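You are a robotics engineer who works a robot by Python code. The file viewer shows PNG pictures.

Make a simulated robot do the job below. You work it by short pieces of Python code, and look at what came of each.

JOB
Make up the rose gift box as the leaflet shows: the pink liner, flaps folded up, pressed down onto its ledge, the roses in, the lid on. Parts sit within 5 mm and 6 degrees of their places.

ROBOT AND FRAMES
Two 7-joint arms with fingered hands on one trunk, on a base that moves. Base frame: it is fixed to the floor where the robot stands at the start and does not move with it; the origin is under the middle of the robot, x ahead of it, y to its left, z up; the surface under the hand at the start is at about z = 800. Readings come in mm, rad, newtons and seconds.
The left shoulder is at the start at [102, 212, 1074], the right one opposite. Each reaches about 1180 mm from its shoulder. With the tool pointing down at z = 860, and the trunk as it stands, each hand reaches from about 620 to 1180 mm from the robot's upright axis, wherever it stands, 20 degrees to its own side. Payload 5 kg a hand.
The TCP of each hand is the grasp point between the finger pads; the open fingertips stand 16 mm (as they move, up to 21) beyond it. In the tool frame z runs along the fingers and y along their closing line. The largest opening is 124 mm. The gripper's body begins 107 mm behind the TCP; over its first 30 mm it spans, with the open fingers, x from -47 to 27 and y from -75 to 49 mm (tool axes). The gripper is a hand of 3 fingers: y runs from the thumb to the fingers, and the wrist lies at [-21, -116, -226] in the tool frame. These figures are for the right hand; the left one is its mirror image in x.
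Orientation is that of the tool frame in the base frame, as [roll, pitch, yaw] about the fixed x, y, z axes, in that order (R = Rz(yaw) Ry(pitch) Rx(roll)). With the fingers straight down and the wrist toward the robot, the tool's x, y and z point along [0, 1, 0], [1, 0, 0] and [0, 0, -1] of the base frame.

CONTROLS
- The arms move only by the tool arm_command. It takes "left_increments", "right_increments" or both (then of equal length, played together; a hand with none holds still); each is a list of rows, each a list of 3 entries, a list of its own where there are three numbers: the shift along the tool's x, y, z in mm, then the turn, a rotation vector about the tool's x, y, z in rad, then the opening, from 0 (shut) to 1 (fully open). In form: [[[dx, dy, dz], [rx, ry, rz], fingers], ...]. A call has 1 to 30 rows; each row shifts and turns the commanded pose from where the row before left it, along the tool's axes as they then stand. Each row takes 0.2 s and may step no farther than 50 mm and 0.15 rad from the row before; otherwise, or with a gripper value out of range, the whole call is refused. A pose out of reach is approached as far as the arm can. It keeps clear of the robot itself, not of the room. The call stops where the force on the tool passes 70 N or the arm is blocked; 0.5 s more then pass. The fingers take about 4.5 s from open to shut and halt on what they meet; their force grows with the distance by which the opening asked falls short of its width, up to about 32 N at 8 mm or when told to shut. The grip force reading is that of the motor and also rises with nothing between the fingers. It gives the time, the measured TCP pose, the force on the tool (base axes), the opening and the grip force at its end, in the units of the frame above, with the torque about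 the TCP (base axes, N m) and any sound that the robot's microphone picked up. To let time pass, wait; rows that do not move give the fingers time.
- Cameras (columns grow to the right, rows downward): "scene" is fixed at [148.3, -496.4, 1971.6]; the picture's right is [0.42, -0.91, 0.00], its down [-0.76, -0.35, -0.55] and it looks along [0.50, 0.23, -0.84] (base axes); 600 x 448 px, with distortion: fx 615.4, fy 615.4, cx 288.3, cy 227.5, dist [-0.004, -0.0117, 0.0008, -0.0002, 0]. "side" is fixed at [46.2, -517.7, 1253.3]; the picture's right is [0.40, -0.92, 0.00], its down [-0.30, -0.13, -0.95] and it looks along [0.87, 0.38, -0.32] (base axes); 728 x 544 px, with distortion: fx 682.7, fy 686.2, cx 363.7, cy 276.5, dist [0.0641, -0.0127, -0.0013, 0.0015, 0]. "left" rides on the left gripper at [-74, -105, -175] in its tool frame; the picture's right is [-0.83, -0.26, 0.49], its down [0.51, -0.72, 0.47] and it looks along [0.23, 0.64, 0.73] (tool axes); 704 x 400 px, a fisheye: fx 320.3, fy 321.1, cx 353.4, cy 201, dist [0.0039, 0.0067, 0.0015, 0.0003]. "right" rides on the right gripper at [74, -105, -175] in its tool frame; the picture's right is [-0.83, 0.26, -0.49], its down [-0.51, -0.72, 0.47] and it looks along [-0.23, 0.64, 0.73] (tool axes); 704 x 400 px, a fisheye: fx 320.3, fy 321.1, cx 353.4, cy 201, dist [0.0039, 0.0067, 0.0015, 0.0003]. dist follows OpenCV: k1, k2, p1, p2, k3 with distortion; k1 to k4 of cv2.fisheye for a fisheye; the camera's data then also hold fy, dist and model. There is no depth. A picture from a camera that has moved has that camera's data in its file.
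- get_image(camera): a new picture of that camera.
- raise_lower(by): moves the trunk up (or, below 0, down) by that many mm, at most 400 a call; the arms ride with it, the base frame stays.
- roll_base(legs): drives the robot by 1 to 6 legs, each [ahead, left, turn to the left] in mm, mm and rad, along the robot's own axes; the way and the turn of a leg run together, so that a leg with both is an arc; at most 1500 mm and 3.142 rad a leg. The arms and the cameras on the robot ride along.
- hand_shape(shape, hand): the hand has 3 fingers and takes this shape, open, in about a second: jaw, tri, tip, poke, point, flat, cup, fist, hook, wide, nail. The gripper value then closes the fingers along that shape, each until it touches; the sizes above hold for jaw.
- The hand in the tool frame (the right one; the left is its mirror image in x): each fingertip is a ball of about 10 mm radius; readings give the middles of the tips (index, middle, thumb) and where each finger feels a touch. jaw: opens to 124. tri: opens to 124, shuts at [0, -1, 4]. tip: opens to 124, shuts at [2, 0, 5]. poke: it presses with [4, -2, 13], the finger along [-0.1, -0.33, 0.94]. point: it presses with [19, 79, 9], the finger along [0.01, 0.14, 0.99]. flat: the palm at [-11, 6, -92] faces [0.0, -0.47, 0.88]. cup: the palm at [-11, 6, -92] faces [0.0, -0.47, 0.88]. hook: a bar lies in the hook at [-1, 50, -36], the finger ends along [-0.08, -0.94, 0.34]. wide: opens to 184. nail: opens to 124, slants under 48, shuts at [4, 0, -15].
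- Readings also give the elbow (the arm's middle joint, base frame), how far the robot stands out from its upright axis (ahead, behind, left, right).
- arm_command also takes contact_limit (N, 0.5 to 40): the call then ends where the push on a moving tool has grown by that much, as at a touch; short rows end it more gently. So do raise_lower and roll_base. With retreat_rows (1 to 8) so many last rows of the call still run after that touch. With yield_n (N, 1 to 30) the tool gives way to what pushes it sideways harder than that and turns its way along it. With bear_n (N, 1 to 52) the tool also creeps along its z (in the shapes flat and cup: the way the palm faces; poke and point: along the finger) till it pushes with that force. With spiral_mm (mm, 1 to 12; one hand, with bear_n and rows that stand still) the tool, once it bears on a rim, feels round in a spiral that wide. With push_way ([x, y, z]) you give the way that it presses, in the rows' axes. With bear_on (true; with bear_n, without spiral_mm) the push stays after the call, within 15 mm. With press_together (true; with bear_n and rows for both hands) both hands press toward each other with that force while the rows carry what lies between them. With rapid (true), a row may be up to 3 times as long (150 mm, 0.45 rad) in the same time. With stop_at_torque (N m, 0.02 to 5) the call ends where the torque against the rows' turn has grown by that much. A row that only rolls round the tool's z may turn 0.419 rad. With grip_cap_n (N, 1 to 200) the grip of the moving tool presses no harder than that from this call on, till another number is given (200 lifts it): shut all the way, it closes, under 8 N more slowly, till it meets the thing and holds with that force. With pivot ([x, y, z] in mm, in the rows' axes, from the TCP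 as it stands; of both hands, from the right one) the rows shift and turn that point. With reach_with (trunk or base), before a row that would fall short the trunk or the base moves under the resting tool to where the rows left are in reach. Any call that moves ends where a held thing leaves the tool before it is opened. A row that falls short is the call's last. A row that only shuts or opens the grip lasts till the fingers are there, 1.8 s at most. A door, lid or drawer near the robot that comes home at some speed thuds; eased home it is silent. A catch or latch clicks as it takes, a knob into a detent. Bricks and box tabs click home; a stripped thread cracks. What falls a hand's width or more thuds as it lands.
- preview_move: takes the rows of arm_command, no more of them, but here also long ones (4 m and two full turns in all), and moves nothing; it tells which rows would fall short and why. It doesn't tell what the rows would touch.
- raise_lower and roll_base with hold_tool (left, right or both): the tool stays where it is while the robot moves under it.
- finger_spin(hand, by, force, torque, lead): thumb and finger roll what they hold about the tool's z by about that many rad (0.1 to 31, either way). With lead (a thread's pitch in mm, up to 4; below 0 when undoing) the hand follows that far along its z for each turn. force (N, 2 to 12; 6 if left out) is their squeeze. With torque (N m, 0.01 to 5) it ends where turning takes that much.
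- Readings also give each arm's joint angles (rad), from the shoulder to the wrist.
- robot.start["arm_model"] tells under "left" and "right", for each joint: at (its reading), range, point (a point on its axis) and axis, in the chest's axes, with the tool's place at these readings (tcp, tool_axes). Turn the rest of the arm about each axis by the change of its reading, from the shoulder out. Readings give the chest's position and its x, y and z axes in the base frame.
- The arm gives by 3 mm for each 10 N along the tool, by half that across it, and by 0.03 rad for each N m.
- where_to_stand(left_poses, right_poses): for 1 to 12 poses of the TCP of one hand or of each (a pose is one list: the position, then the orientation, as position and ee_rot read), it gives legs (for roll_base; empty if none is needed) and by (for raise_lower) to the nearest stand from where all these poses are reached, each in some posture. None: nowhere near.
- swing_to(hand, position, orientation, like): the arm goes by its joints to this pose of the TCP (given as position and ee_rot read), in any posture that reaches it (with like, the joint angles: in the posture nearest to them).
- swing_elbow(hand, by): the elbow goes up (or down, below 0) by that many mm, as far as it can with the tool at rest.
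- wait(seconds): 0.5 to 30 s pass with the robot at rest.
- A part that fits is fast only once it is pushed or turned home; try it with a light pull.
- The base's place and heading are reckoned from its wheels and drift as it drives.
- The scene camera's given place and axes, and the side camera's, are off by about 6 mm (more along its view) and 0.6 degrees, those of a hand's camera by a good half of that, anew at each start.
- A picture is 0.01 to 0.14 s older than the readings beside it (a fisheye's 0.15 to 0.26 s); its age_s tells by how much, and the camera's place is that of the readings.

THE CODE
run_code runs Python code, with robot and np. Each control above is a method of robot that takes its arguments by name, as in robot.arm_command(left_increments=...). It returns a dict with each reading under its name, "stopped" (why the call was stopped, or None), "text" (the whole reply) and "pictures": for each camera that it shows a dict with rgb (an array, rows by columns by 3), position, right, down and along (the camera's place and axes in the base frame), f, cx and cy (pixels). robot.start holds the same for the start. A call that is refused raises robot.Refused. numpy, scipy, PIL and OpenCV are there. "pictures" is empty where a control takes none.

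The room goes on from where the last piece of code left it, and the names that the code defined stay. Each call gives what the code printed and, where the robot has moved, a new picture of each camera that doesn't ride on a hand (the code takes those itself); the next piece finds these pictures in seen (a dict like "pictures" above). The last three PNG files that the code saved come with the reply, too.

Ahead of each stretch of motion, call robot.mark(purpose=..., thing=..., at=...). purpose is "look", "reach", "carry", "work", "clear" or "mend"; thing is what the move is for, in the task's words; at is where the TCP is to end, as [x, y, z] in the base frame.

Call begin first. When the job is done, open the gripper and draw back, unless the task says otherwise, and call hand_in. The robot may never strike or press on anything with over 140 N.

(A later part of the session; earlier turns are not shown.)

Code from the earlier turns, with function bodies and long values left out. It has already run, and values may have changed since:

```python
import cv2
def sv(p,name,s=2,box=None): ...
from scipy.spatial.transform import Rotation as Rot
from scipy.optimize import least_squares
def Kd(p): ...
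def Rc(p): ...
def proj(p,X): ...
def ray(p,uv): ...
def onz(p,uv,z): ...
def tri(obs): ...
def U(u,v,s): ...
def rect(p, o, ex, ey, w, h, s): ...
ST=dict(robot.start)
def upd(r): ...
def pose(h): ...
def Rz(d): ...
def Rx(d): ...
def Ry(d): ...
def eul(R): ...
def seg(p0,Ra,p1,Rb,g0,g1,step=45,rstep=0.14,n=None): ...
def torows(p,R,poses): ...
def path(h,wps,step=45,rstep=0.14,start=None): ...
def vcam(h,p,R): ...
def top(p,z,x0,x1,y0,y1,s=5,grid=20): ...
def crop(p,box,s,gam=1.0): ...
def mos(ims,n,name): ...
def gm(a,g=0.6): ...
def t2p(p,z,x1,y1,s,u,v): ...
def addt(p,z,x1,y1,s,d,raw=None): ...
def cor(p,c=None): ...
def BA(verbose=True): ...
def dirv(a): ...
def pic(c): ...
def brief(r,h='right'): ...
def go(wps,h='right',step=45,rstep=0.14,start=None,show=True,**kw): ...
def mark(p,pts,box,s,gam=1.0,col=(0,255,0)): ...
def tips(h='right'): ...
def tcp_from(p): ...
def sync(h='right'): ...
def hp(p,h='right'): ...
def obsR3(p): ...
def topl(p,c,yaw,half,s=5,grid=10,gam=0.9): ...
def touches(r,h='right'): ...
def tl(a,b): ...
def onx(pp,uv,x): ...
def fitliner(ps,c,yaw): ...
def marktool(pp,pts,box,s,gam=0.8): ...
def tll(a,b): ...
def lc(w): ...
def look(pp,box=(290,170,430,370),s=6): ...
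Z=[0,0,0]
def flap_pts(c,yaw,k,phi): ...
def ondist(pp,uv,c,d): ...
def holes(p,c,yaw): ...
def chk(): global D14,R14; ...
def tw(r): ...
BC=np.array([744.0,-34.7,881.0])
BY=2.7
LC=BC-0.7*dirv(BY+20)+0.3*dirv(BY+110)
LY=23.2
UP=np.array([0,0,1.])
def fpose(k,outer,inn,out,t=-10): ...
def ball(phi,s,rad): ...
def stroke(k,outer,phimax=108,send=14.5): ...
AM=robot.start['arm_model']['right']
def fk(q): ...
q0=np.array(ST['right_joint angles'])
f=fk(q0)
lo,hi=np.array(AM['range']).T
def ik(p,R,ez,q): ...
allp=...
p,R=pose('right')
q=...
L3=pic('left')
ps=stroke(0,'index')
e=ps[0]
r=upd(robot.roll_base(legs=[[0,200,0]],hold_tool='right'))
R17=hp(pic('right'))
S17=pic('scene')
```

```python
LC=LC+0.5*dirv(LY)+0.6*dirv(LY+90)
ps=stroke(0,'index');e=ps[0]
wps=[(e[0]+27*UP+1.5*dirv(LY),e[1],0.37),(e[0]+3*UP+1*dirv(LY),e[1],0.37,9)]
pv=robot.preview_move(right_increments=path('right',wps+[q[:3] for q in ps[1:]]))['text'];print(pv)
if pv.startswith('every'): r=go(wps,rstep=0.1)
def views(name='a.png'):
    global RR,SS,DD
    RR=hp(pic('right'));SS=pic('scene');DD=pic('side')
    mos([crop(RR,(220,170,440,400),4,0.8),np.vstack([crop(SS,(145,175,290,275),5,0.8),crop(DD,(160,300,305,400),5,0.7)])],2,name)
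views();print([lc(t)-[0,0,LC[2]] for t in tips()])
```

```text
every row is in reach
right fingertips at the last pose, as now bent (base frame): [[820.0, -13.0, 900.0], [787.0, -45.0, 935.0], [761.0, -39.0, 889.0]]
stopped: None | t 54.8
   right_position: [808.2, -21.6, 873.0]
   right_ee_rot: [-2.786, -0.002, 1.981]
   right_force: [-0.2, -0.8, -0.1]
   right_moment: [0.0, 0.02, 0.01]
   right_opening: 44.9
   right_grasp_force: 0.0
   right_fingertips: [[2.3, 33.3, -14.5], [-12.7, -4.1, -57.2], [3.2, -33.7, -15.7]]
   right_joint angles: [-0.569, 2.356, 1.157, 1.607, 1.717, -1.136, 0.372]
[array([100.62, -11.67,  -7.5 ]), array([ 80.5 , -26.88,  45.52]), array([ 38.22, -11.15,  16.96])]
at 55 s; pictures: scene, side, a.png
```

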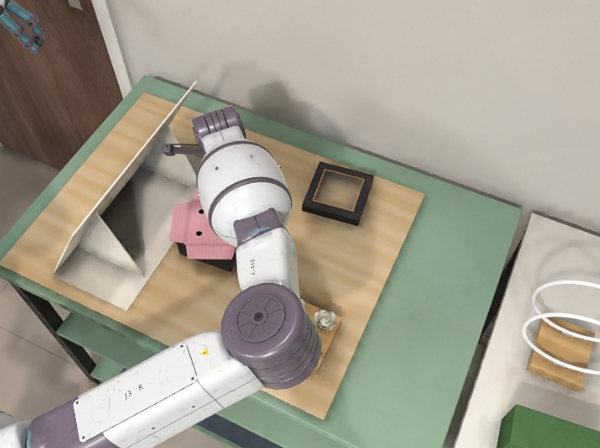

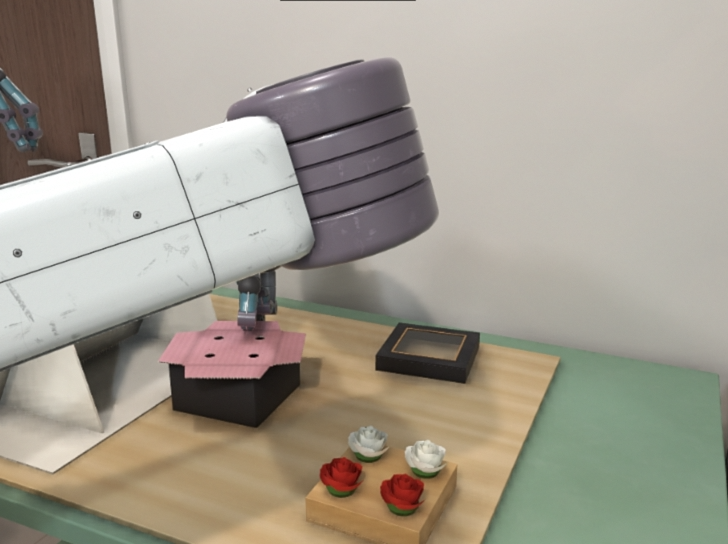

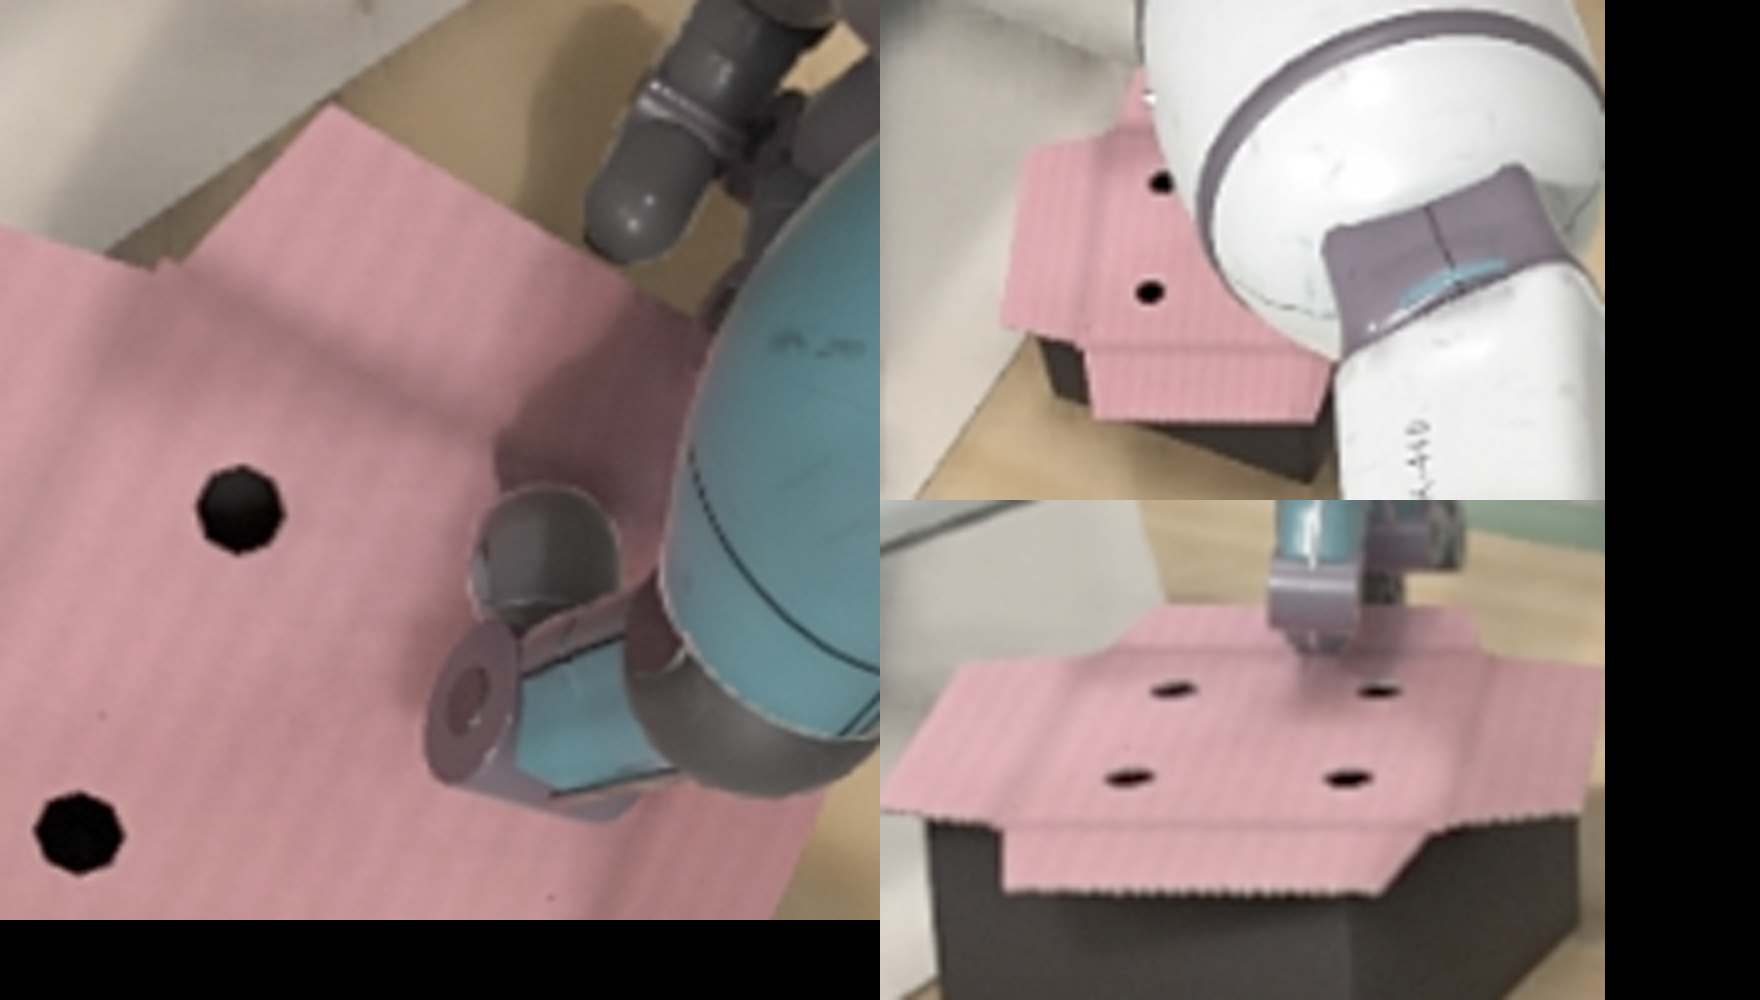

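```python
def land(e,g=0.37,bear=6):
    p,R=pose('right');dn=R.T@-UP
    rows=torows(p,R,seg(p,R,e[0]-1.0*UP,e[1],g,g,3))+[[Z,Z,g]]*2
    r=upd(robot.arm_command(right_increments=rows,bear_n=bear,push_way=dn.tolist(),grip_cap_n=8));brief(r);return r
def sweep(ps,bear=6):
    gend=ps[-1][2];st=0.027
    poses=[(q[0],q[1],gend+st*round((q[2]-gend)/st)) for q in ps[1:]]
    poses.append(poses[-1])
    rows=torows(ps[0][0],ps[0][1],poses)
    dn=ps[6][1].T@-UP
    r=upd(robot.arm_command(right_increments=rows,bear_n=bear,push_way=dn.tolist()));brief(r);return r
robot.mark(purpose='work',thing='pink liner, far flap',at=ps[-1][0].tolist())
r=land(ps[0]);print([lc(t)-[0,0,LC[2]] for t in tips()])
if not r['stopped'] and r.get('right_touch') and r['right_touch'][2] and abs(pose('right')[0][2]-ps[0][0][2])<3.5:
    r=sweep(ps)
views();print([lc(t)-[0,0,LC[2]] for t in tips()])
```

```text
stopped: None | t 55.8
   right_position: [809.9, -20.0, 866.9]
   right_ee_rot: [-2.787, -0.003, 1.971]
   right_force: [0.1, -0.7, 6.6]
   right_mean force: [-0.21, -1.05, 7.9]
   right_moment: [-0.05, 0.08, -0.02]
   right_opening: 45.8
   right_grasp_force: 0.0
   right_fingertips: [[2.3, 33.3, -14.5], [-12.7, -4.1, -57.2], [2.7, -34.5, -17.7]]
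   right_touch: [-, -, [-2.6, -25.6, -6.8]]
   right_joint angles: [-0.574, 2.363, 1.15, 1.604, 1.712, -1.129, 0.384]
[array([102.83, -11.23, -13.56]), array([ 82.51, -26.3 ,  39.43]), array([ 40.36, -10.62,  12.99])]
stopped: None | t 59.2
   right_position: [795.1, -24.8, 877.8]
   right_ee_rot: [2.965, 0.0, 1.97]
   right_force: [2.7, 1.5, 9.2]
   right_moment: [-0.22, 0.28, -0.05]
   right_opening: 17.2
   right_grasp_force: 8.2
   right_fingertips: [[4.7, 19.1, -14.8], [-12.8, -2.0, -70.3], [2.7, -15.5, -19.1]]
   right_touch: [[5.0, 14.1, -20.1], [-15.0, 21.2, -29.1], [0.0, -43.1, -11.5]]
   right_joint angles: [-0.562, 2.084, 1.129, 1.972, 1.15, -0.702, 0.759]
[array([67.29, -7.33, 13.23]), array([ 36.67, -24.66,  64.16]), array([32.47, -9.13, 11.38])]
at 59 s; pictures: scene, side, a.png
```

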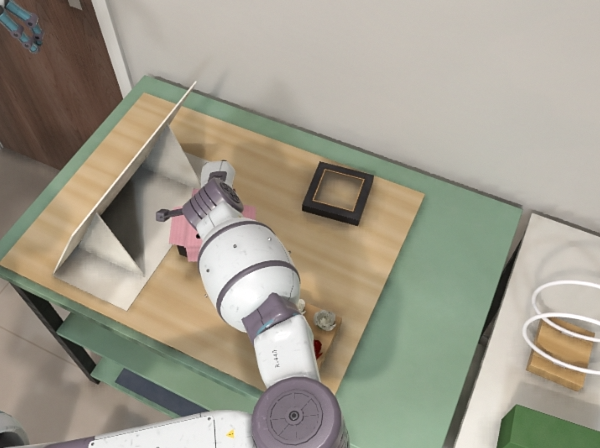

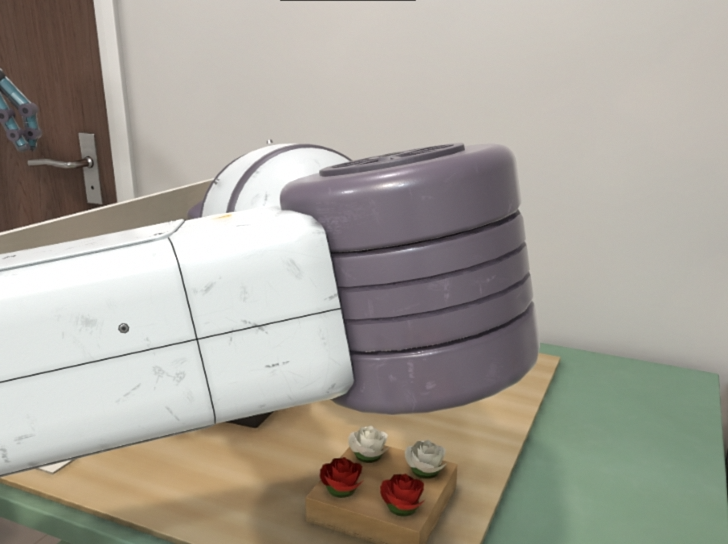

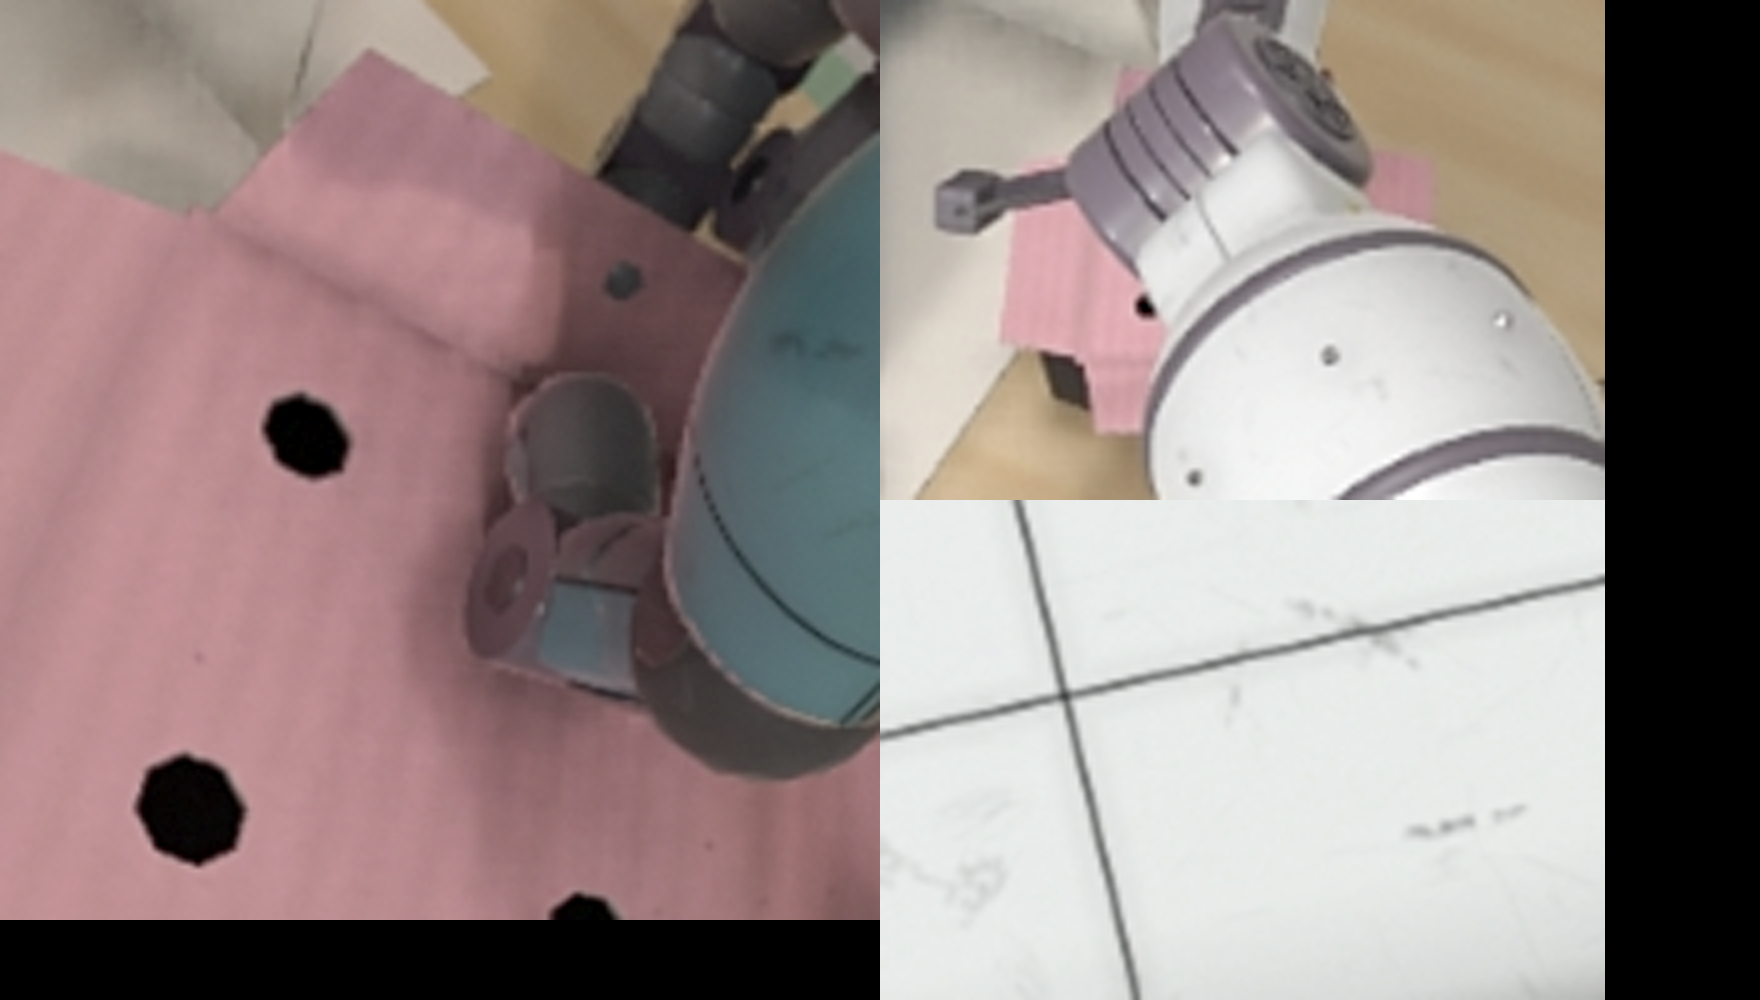

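```python
p,R=pose('right');dn=(R@Rx(-8)).T@-UP
rows=[[Z,[-0.056,0,0],0.043]]*5+[[Z,Z,0.043]]
r=upd(robot.arm_command(right_increments=rows,bear_n=6,push_way=dn.tolist(),pivot=[0,-43,-11.5],grip_cap_n=5));brief(r)
views();print([lc(t)-[0,0,LC[2]] for t in tips()])
```

```text
stopped: None | t 60.9
   right_position: [793.4, -24.7, 888.2]
   right_ee_rot: [2.689, 0.0, 1.97]
   right_force: [-0.5, -0.8, 8.4]
   right_moment: [-0.19, 0.34, -0.01]
   right_opening: 4.4
   right_grasp_force: 2.7
   right_fingertips: [[6.4, 10.6, -15.5], [-13.2, -3.3, -68.5], [3.2, -10.2, -18.1]]
   right_touch: [[6.7, 3.1, -17.4], -, [-1.5, -41.1, -13.5]]
   right_joint angles: [-0.693, 1.965, 1.218, 2.084, 0.665, -0.557, 1.075]
[array([52.33, -4.79, 24.27]), array([ 16.54, -24.19,  65.86]), array([32.47, -7.88, 17.52])]
at 61 s; pictures: scene, side, a.png
```

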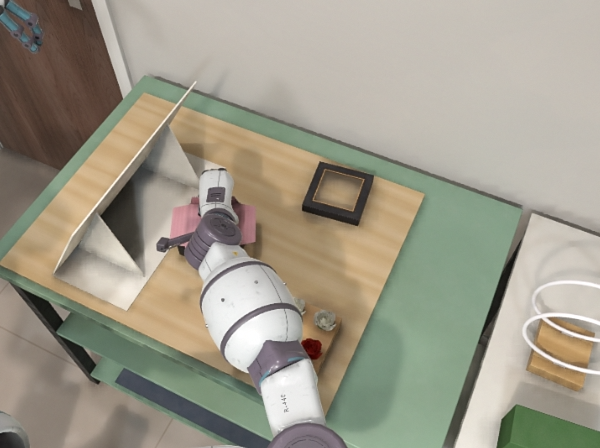

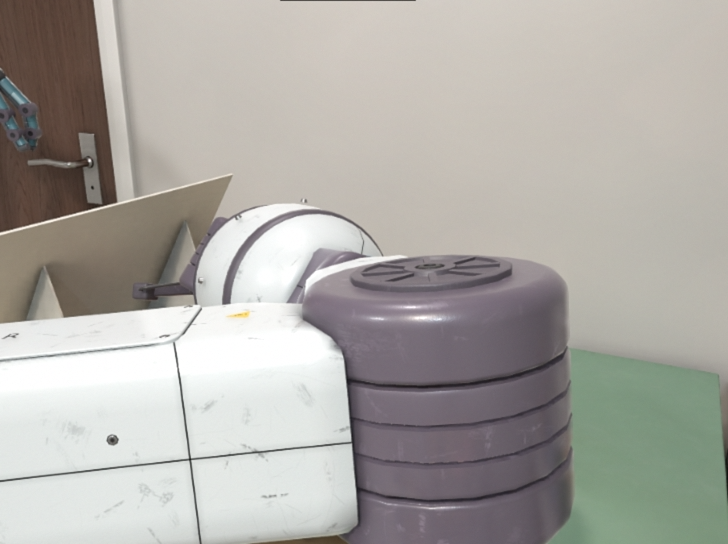

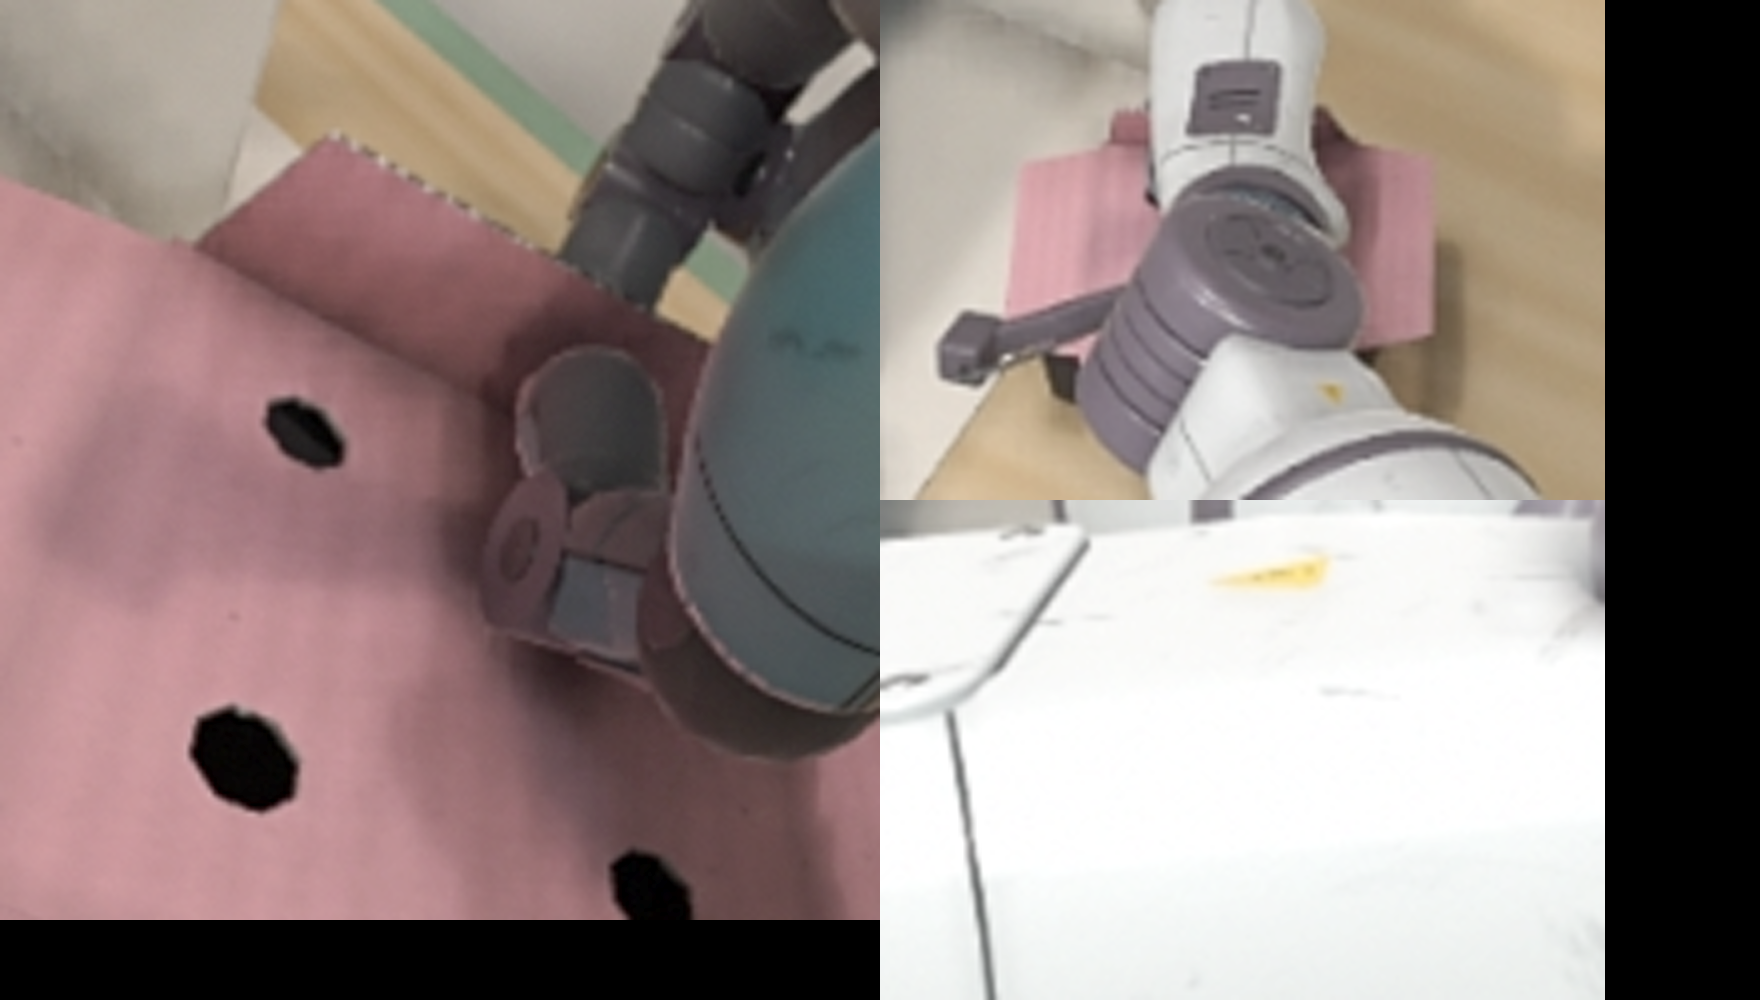

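```python
def release(sign,g0=0.043):
    # sign +1: index moves out, thumb stays; -1: the reverse
    rows=[[[0,sign*2.7,0],Z,g0+0.04*k] for k in range(1,5)]
    r=upd(robot.arm_command(right_increments=rows));brief(r);return r
robot.mark(purpose='clear',thing='pink liner, far flap',at=(pose('right')[0]+[10,4,25]).tolist())
r=release(1)
views('b.png');Rrel=RR
p,R=pose('right')
ps=stroke(2,'thumb',115,17);e=ps[0]
robot.mark(purpose='reach',thing='pink liner, near flap',at=e[0].tolist())
wps=[(p+22*UP+3*dirv(LY),R,0.37,11),(e[0]+32*UP,e[1],0.37,35)]
pv=robot.preview_move(right_increments=path('right',wps+[q[:3] for q in ps]))['text'];print(pv)
if pv.startswith('every'): r=go(wps)
views()
```

```text
stopped: None | t 62.2
   right_position: [804.0, -20.0, 896.0]
   right_ee_rot: [2.689, 0.001, 1.974]
   right_force: [2.5, 1.3, 11.5]
   right_moment: [-0.25, 0.53, -0.01]
   right_opening: 30.8
   right_grasp_force: 0.1
   right_fingertips: [[4.3, 24.2, -15.2], [-13.2, -3.6, -56.5], [3.6, -23.8, -17.6]]
   right_touch: [-, -, [-0.1, -55.8, -11.9]]
   right_joint angles: [-0.679, 1.986, 1.215, 2.065, 0.688, -0.555, 1.066]
every row is in reach
right fingertips at the last pose, as now bent (base frame): [[716.0, -36.0, 881.0], [713.0, -56.0, 929.0], [675.0, -54.0, 899.0]]
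stopped: None | t 64.5
   right_position: [680.8, -54.4, 891.2]
   right_ee_rot: [2.757, 0.002, 1.973]
   right_force: [-0.2, -1.0, 0.6]
   right_moment: [0.01, -0.02, -0.01]
   right_opening: 45.4
   right_grasp_force: 0.0
   right_fingertips: [[3.2, 32.9, -14.6], [-13.2, -3.6, -56.5], [3.1, -34.4, -16.2]]
   right_joint angles: [-0.59, 1.747, 1.164, 2.325, 0.803, -0.658, 0.929]
at 65 s; pictures: scene, side, b.png, a.png
```

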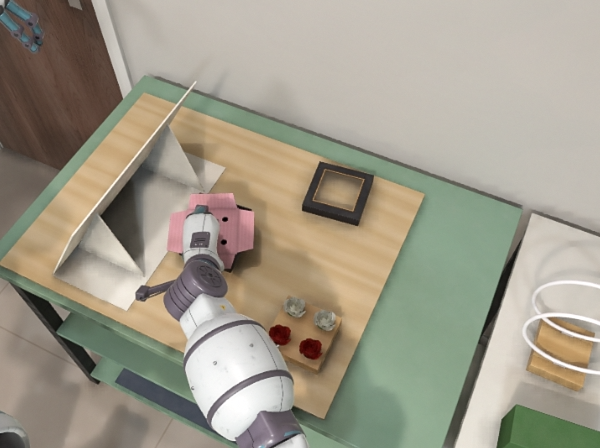

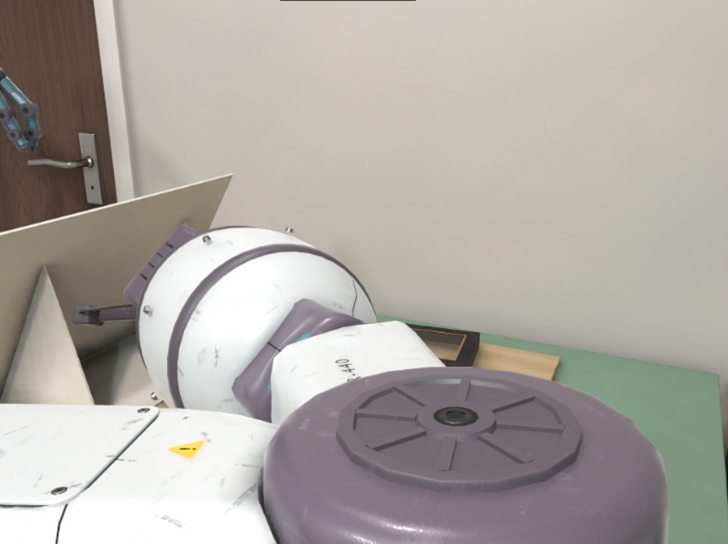

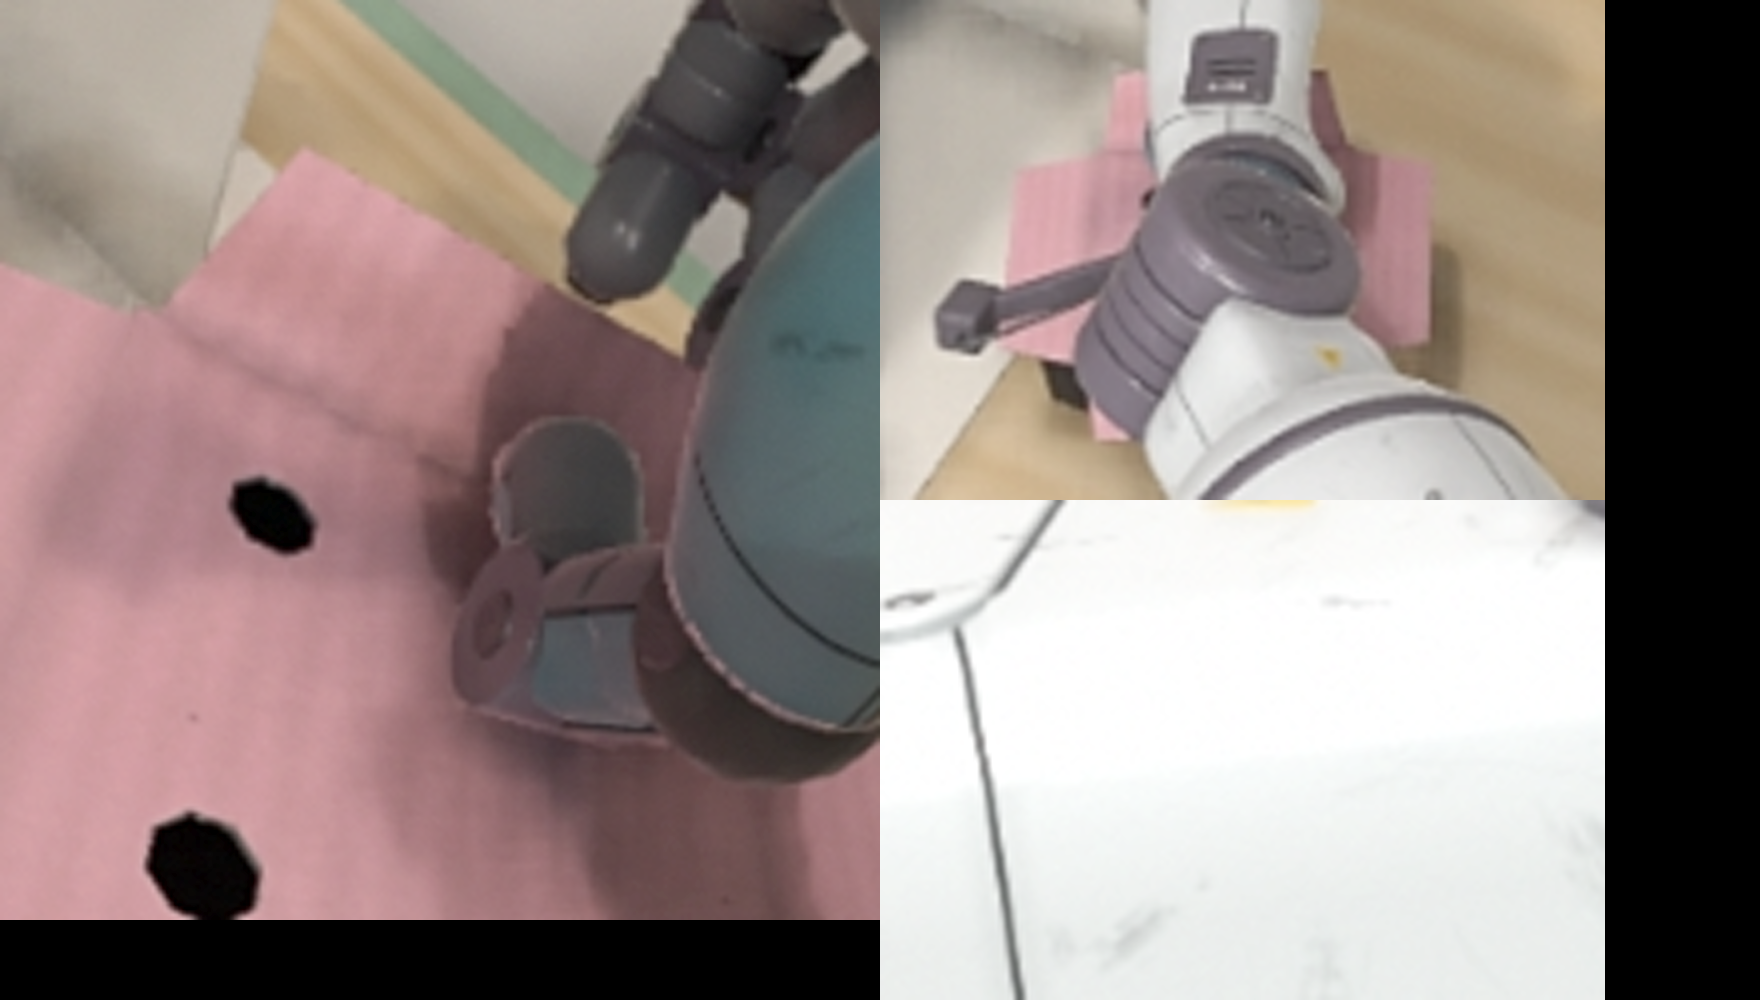

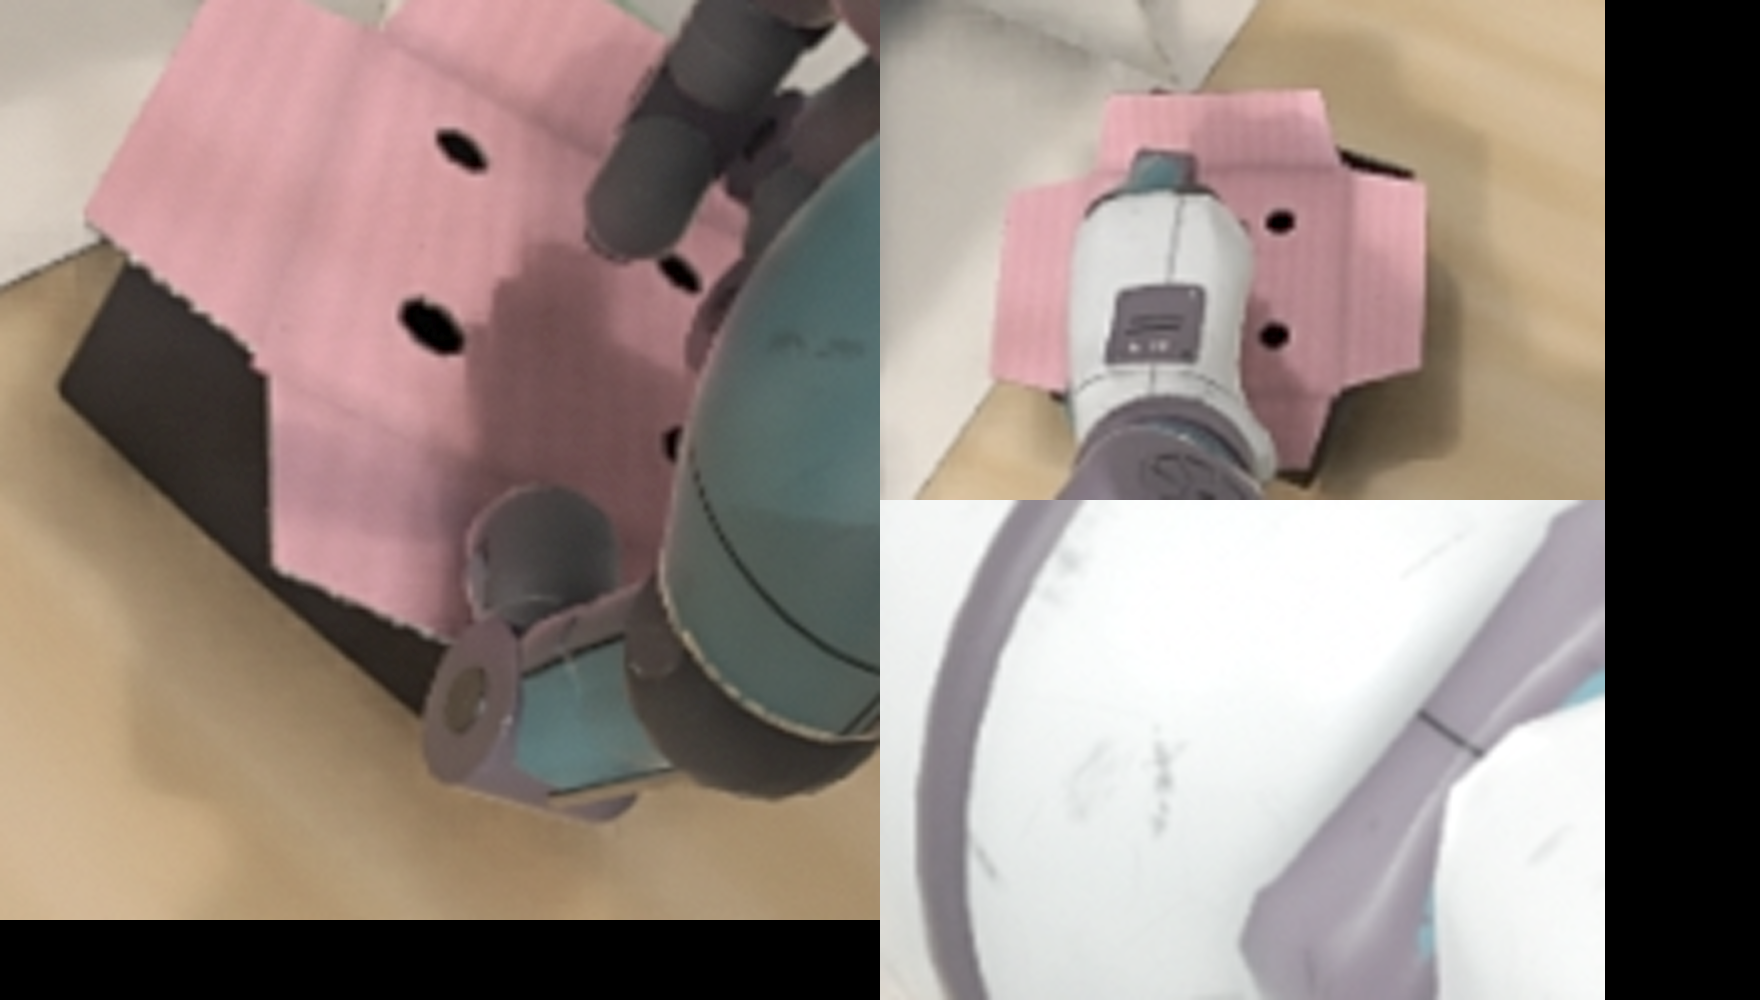

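```python
def outline(c,yaw,phis,tilt=np.eye(3)):
    segs=[]
    for k in range(4):
        n=dirv(yaw+90*k);t=dirv(yaw+90*k+90);a=np.radians(phis[k])
        e=(56+34.3*np.cos(a))*n+34.3*np.sin(a)*UP
        pts=[56*n+52.5*t,e+45*t,e-45*t,56*n-52.5*t]
        segs.append([c+tilt@q for q in pts])
        h=28.15*(n+t)
        segs.append([c+tilt@(h+7*dirv(x)) for x in range(0,361,30)])
    return segs
def boxlines(c,yaw,half=62,h=74):
    cs=[c+half*1.41421*dirv(yaw+45+90*k) for k in range(5)]
    return [cs,[q-h*UP for q in cs]]+[[q,q-h*UP] for q in cs[:4]]
def draw(p,segs,box,s,gam=0.8,col=(0,255,0),im=None):
    im=crop(p,box,s,gam).copy() if im is None else im
    c=cor(p)
    for sg in segs:
        pts=np.vstack([np.linspace(a,b,6) for a,b in zip(sg[:-1],sg[1:])])
        uv=(proj(c,pts)-box[:2]+.5)*s-.5
        cv2.polylines(im,[np.round(uv*16).astype(np.int32)],False,col,1,cv2.LINE_AA,4)
    return im
h1=onz(cor(SS),[U(1280-880,221,5)+(145,175),U(1273-880,335,5)+(145,175)],882.5);print([lc(x) for x in h1])
h2=onz(cor(RR),[U(461,150,4)+(220,170),U(432,327,4)+(220,170)],882.5);print([lc(x) for x in h2])
print(lc(tri([(cor(SS),U(1280-880,221,5)+(145,175)),(cor(RR),U(678,272,4)+(220,170))])[0]))
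c=LC-14.5*dirv(LY)+1*dirv(LY+90)
sg=outline(c,LY+1,[40,0,0,0])
mos([draw(RR,boxlines(BC,BY),(220,120,440,360),4,col=(0,128,255),im=draw(RR,sg,(220,120,440,360),4)),draw(SS,boxlines(BC,BY),(155,180,270,280),8,col=(0,128,255),im=draw(SS,sg,(155,180,270,280),8))],2,'a.png')
```

```text
[array([  7.46, -23.73, 882.5 ]), array([-49.85, -25.52, 882.5 ])]
[array([  7.31,  29.84, 882.5 ]), array([-52.08,  28.46, 882.5 ])]
[  4.39 -24.73 886.26]
at 65 s; pictures: a.png
```

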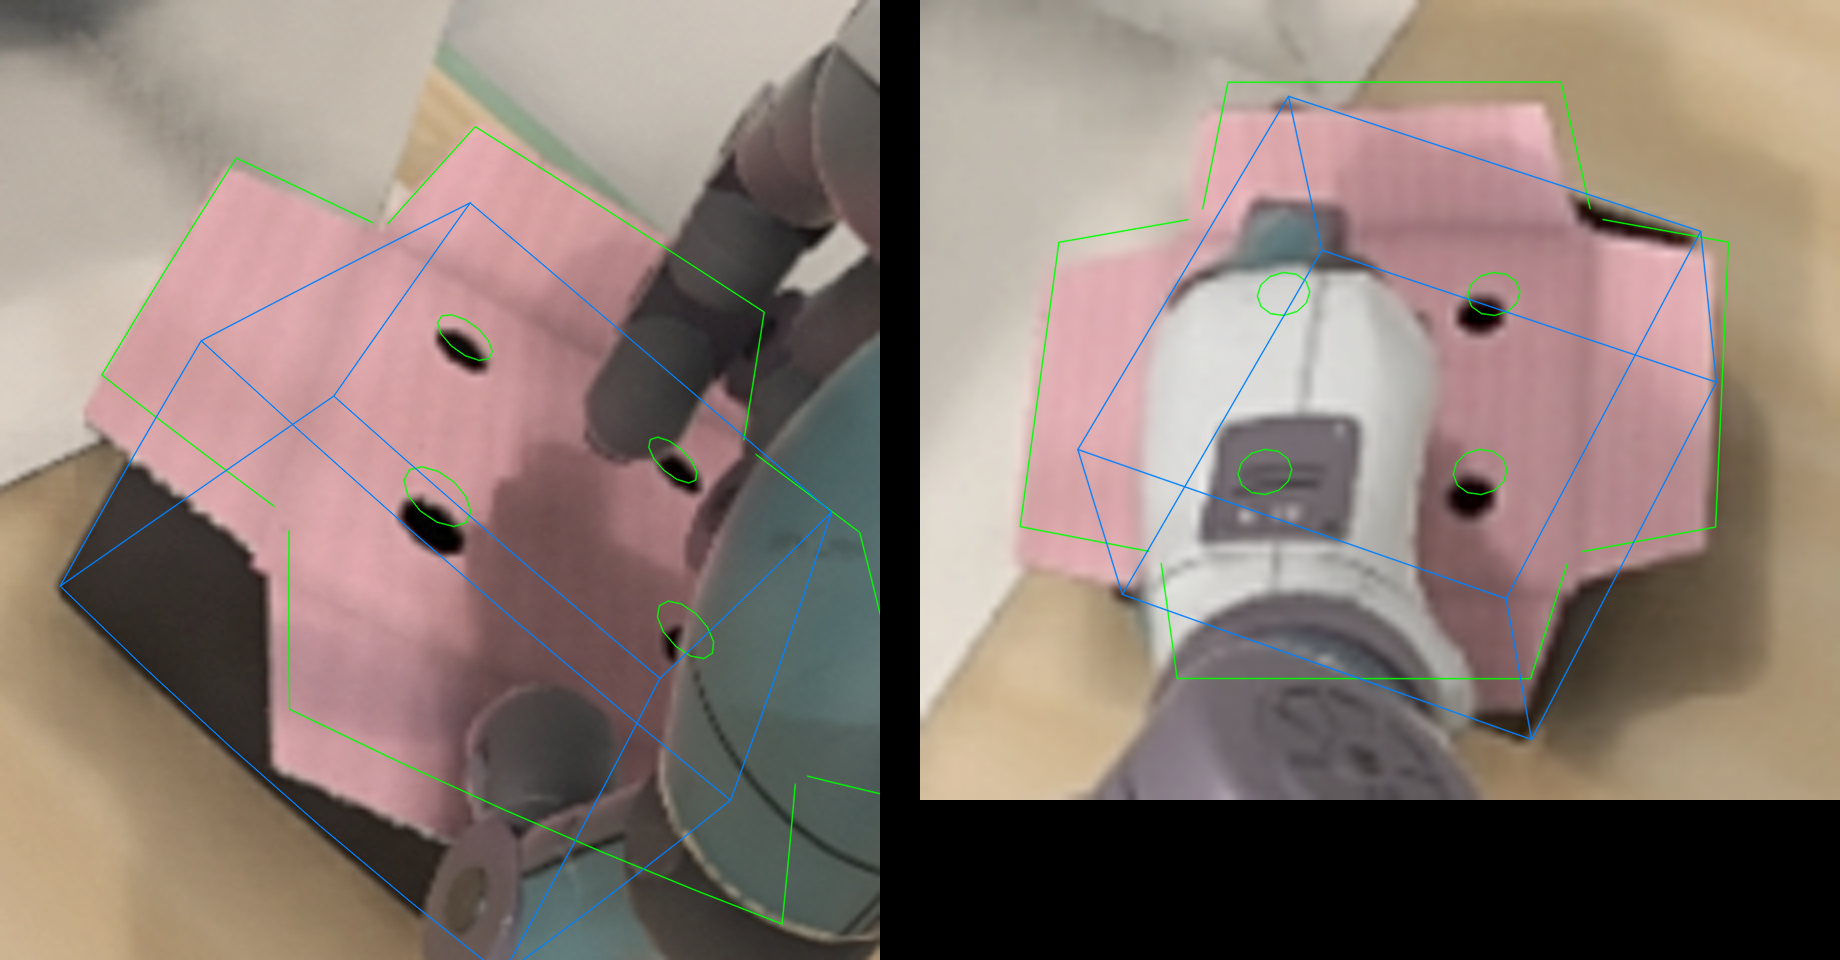

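```python
_fp=fpose
TOFF=[-5]
def fpose(k,outer,inn,out,t=None): return _fp(k,outer,inn,out,TOFF[0] if t is None else t)
ps=stroke(2,'thumb',115,17);e=ps[0];n=dirv(LY+180)
print([lc(t)-[0,0,LC[2]] for t in tips()],e[3:])
wps=[(e[0]+23*n+29*UP,e[1],0.37,12),(e[0]+25*n+10*UP,e[1],0.37,10),(e[0]-1*n+10*UP,e[1],0.37,6)]
r=go(wps)
views();print([lc(t)-[0,0,LC[2]] for t in tips()])
def ov(c,yaw,phis,name='a.png',tilt=np.eye(3)):
    sg=outline(c,yaw,phis,tilt)
    mos([draw(RR,sg,(200,130,440,400),4),np.vstack([draw(SS,sg,(150,180,280,270),6),draw(DD,sg,(160,295,316,400),5)])],2,name)
ov(LC,LY,[43,0,0,0])
```

```text
[array([-40.62,   9.07,  34.57]), array([-90.22,  -7.15,  59.75]), array([-103.61,    9.09,   10.8 ])] (np.float64(20.802616772421068), array([41.03, 11.61]), array([103.7, -12.2]))
stopped: None | t 67.1
   right_position: [680.6, -58.4, 876.4]
   right_ee_rot: [2.783, 0.001, 1.973]
   right_force: [0.3, -0.3, -0.8]
   right_moment: [-0.01, 0.01, -0.02]
   right_opening: 45.4
   right_grasp_force: 0.1
   right_fingertips: [[3.2, 32.9, -14.6], [-13.2, -3.6, -56.5], [3.1, -34.4, -16.2]]
   right_joint angles: [-0.578, 1.754, 1.126, 2.309, 0.808, -0.651, 0.918]
[array([-41.72,   5.44,  19.11]), array([-90.65, -10.8 ,  45.56]), array([-105.3 ,    5.49,   -3.01])]
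at 67 s; pictures: scene, side, a.png
```

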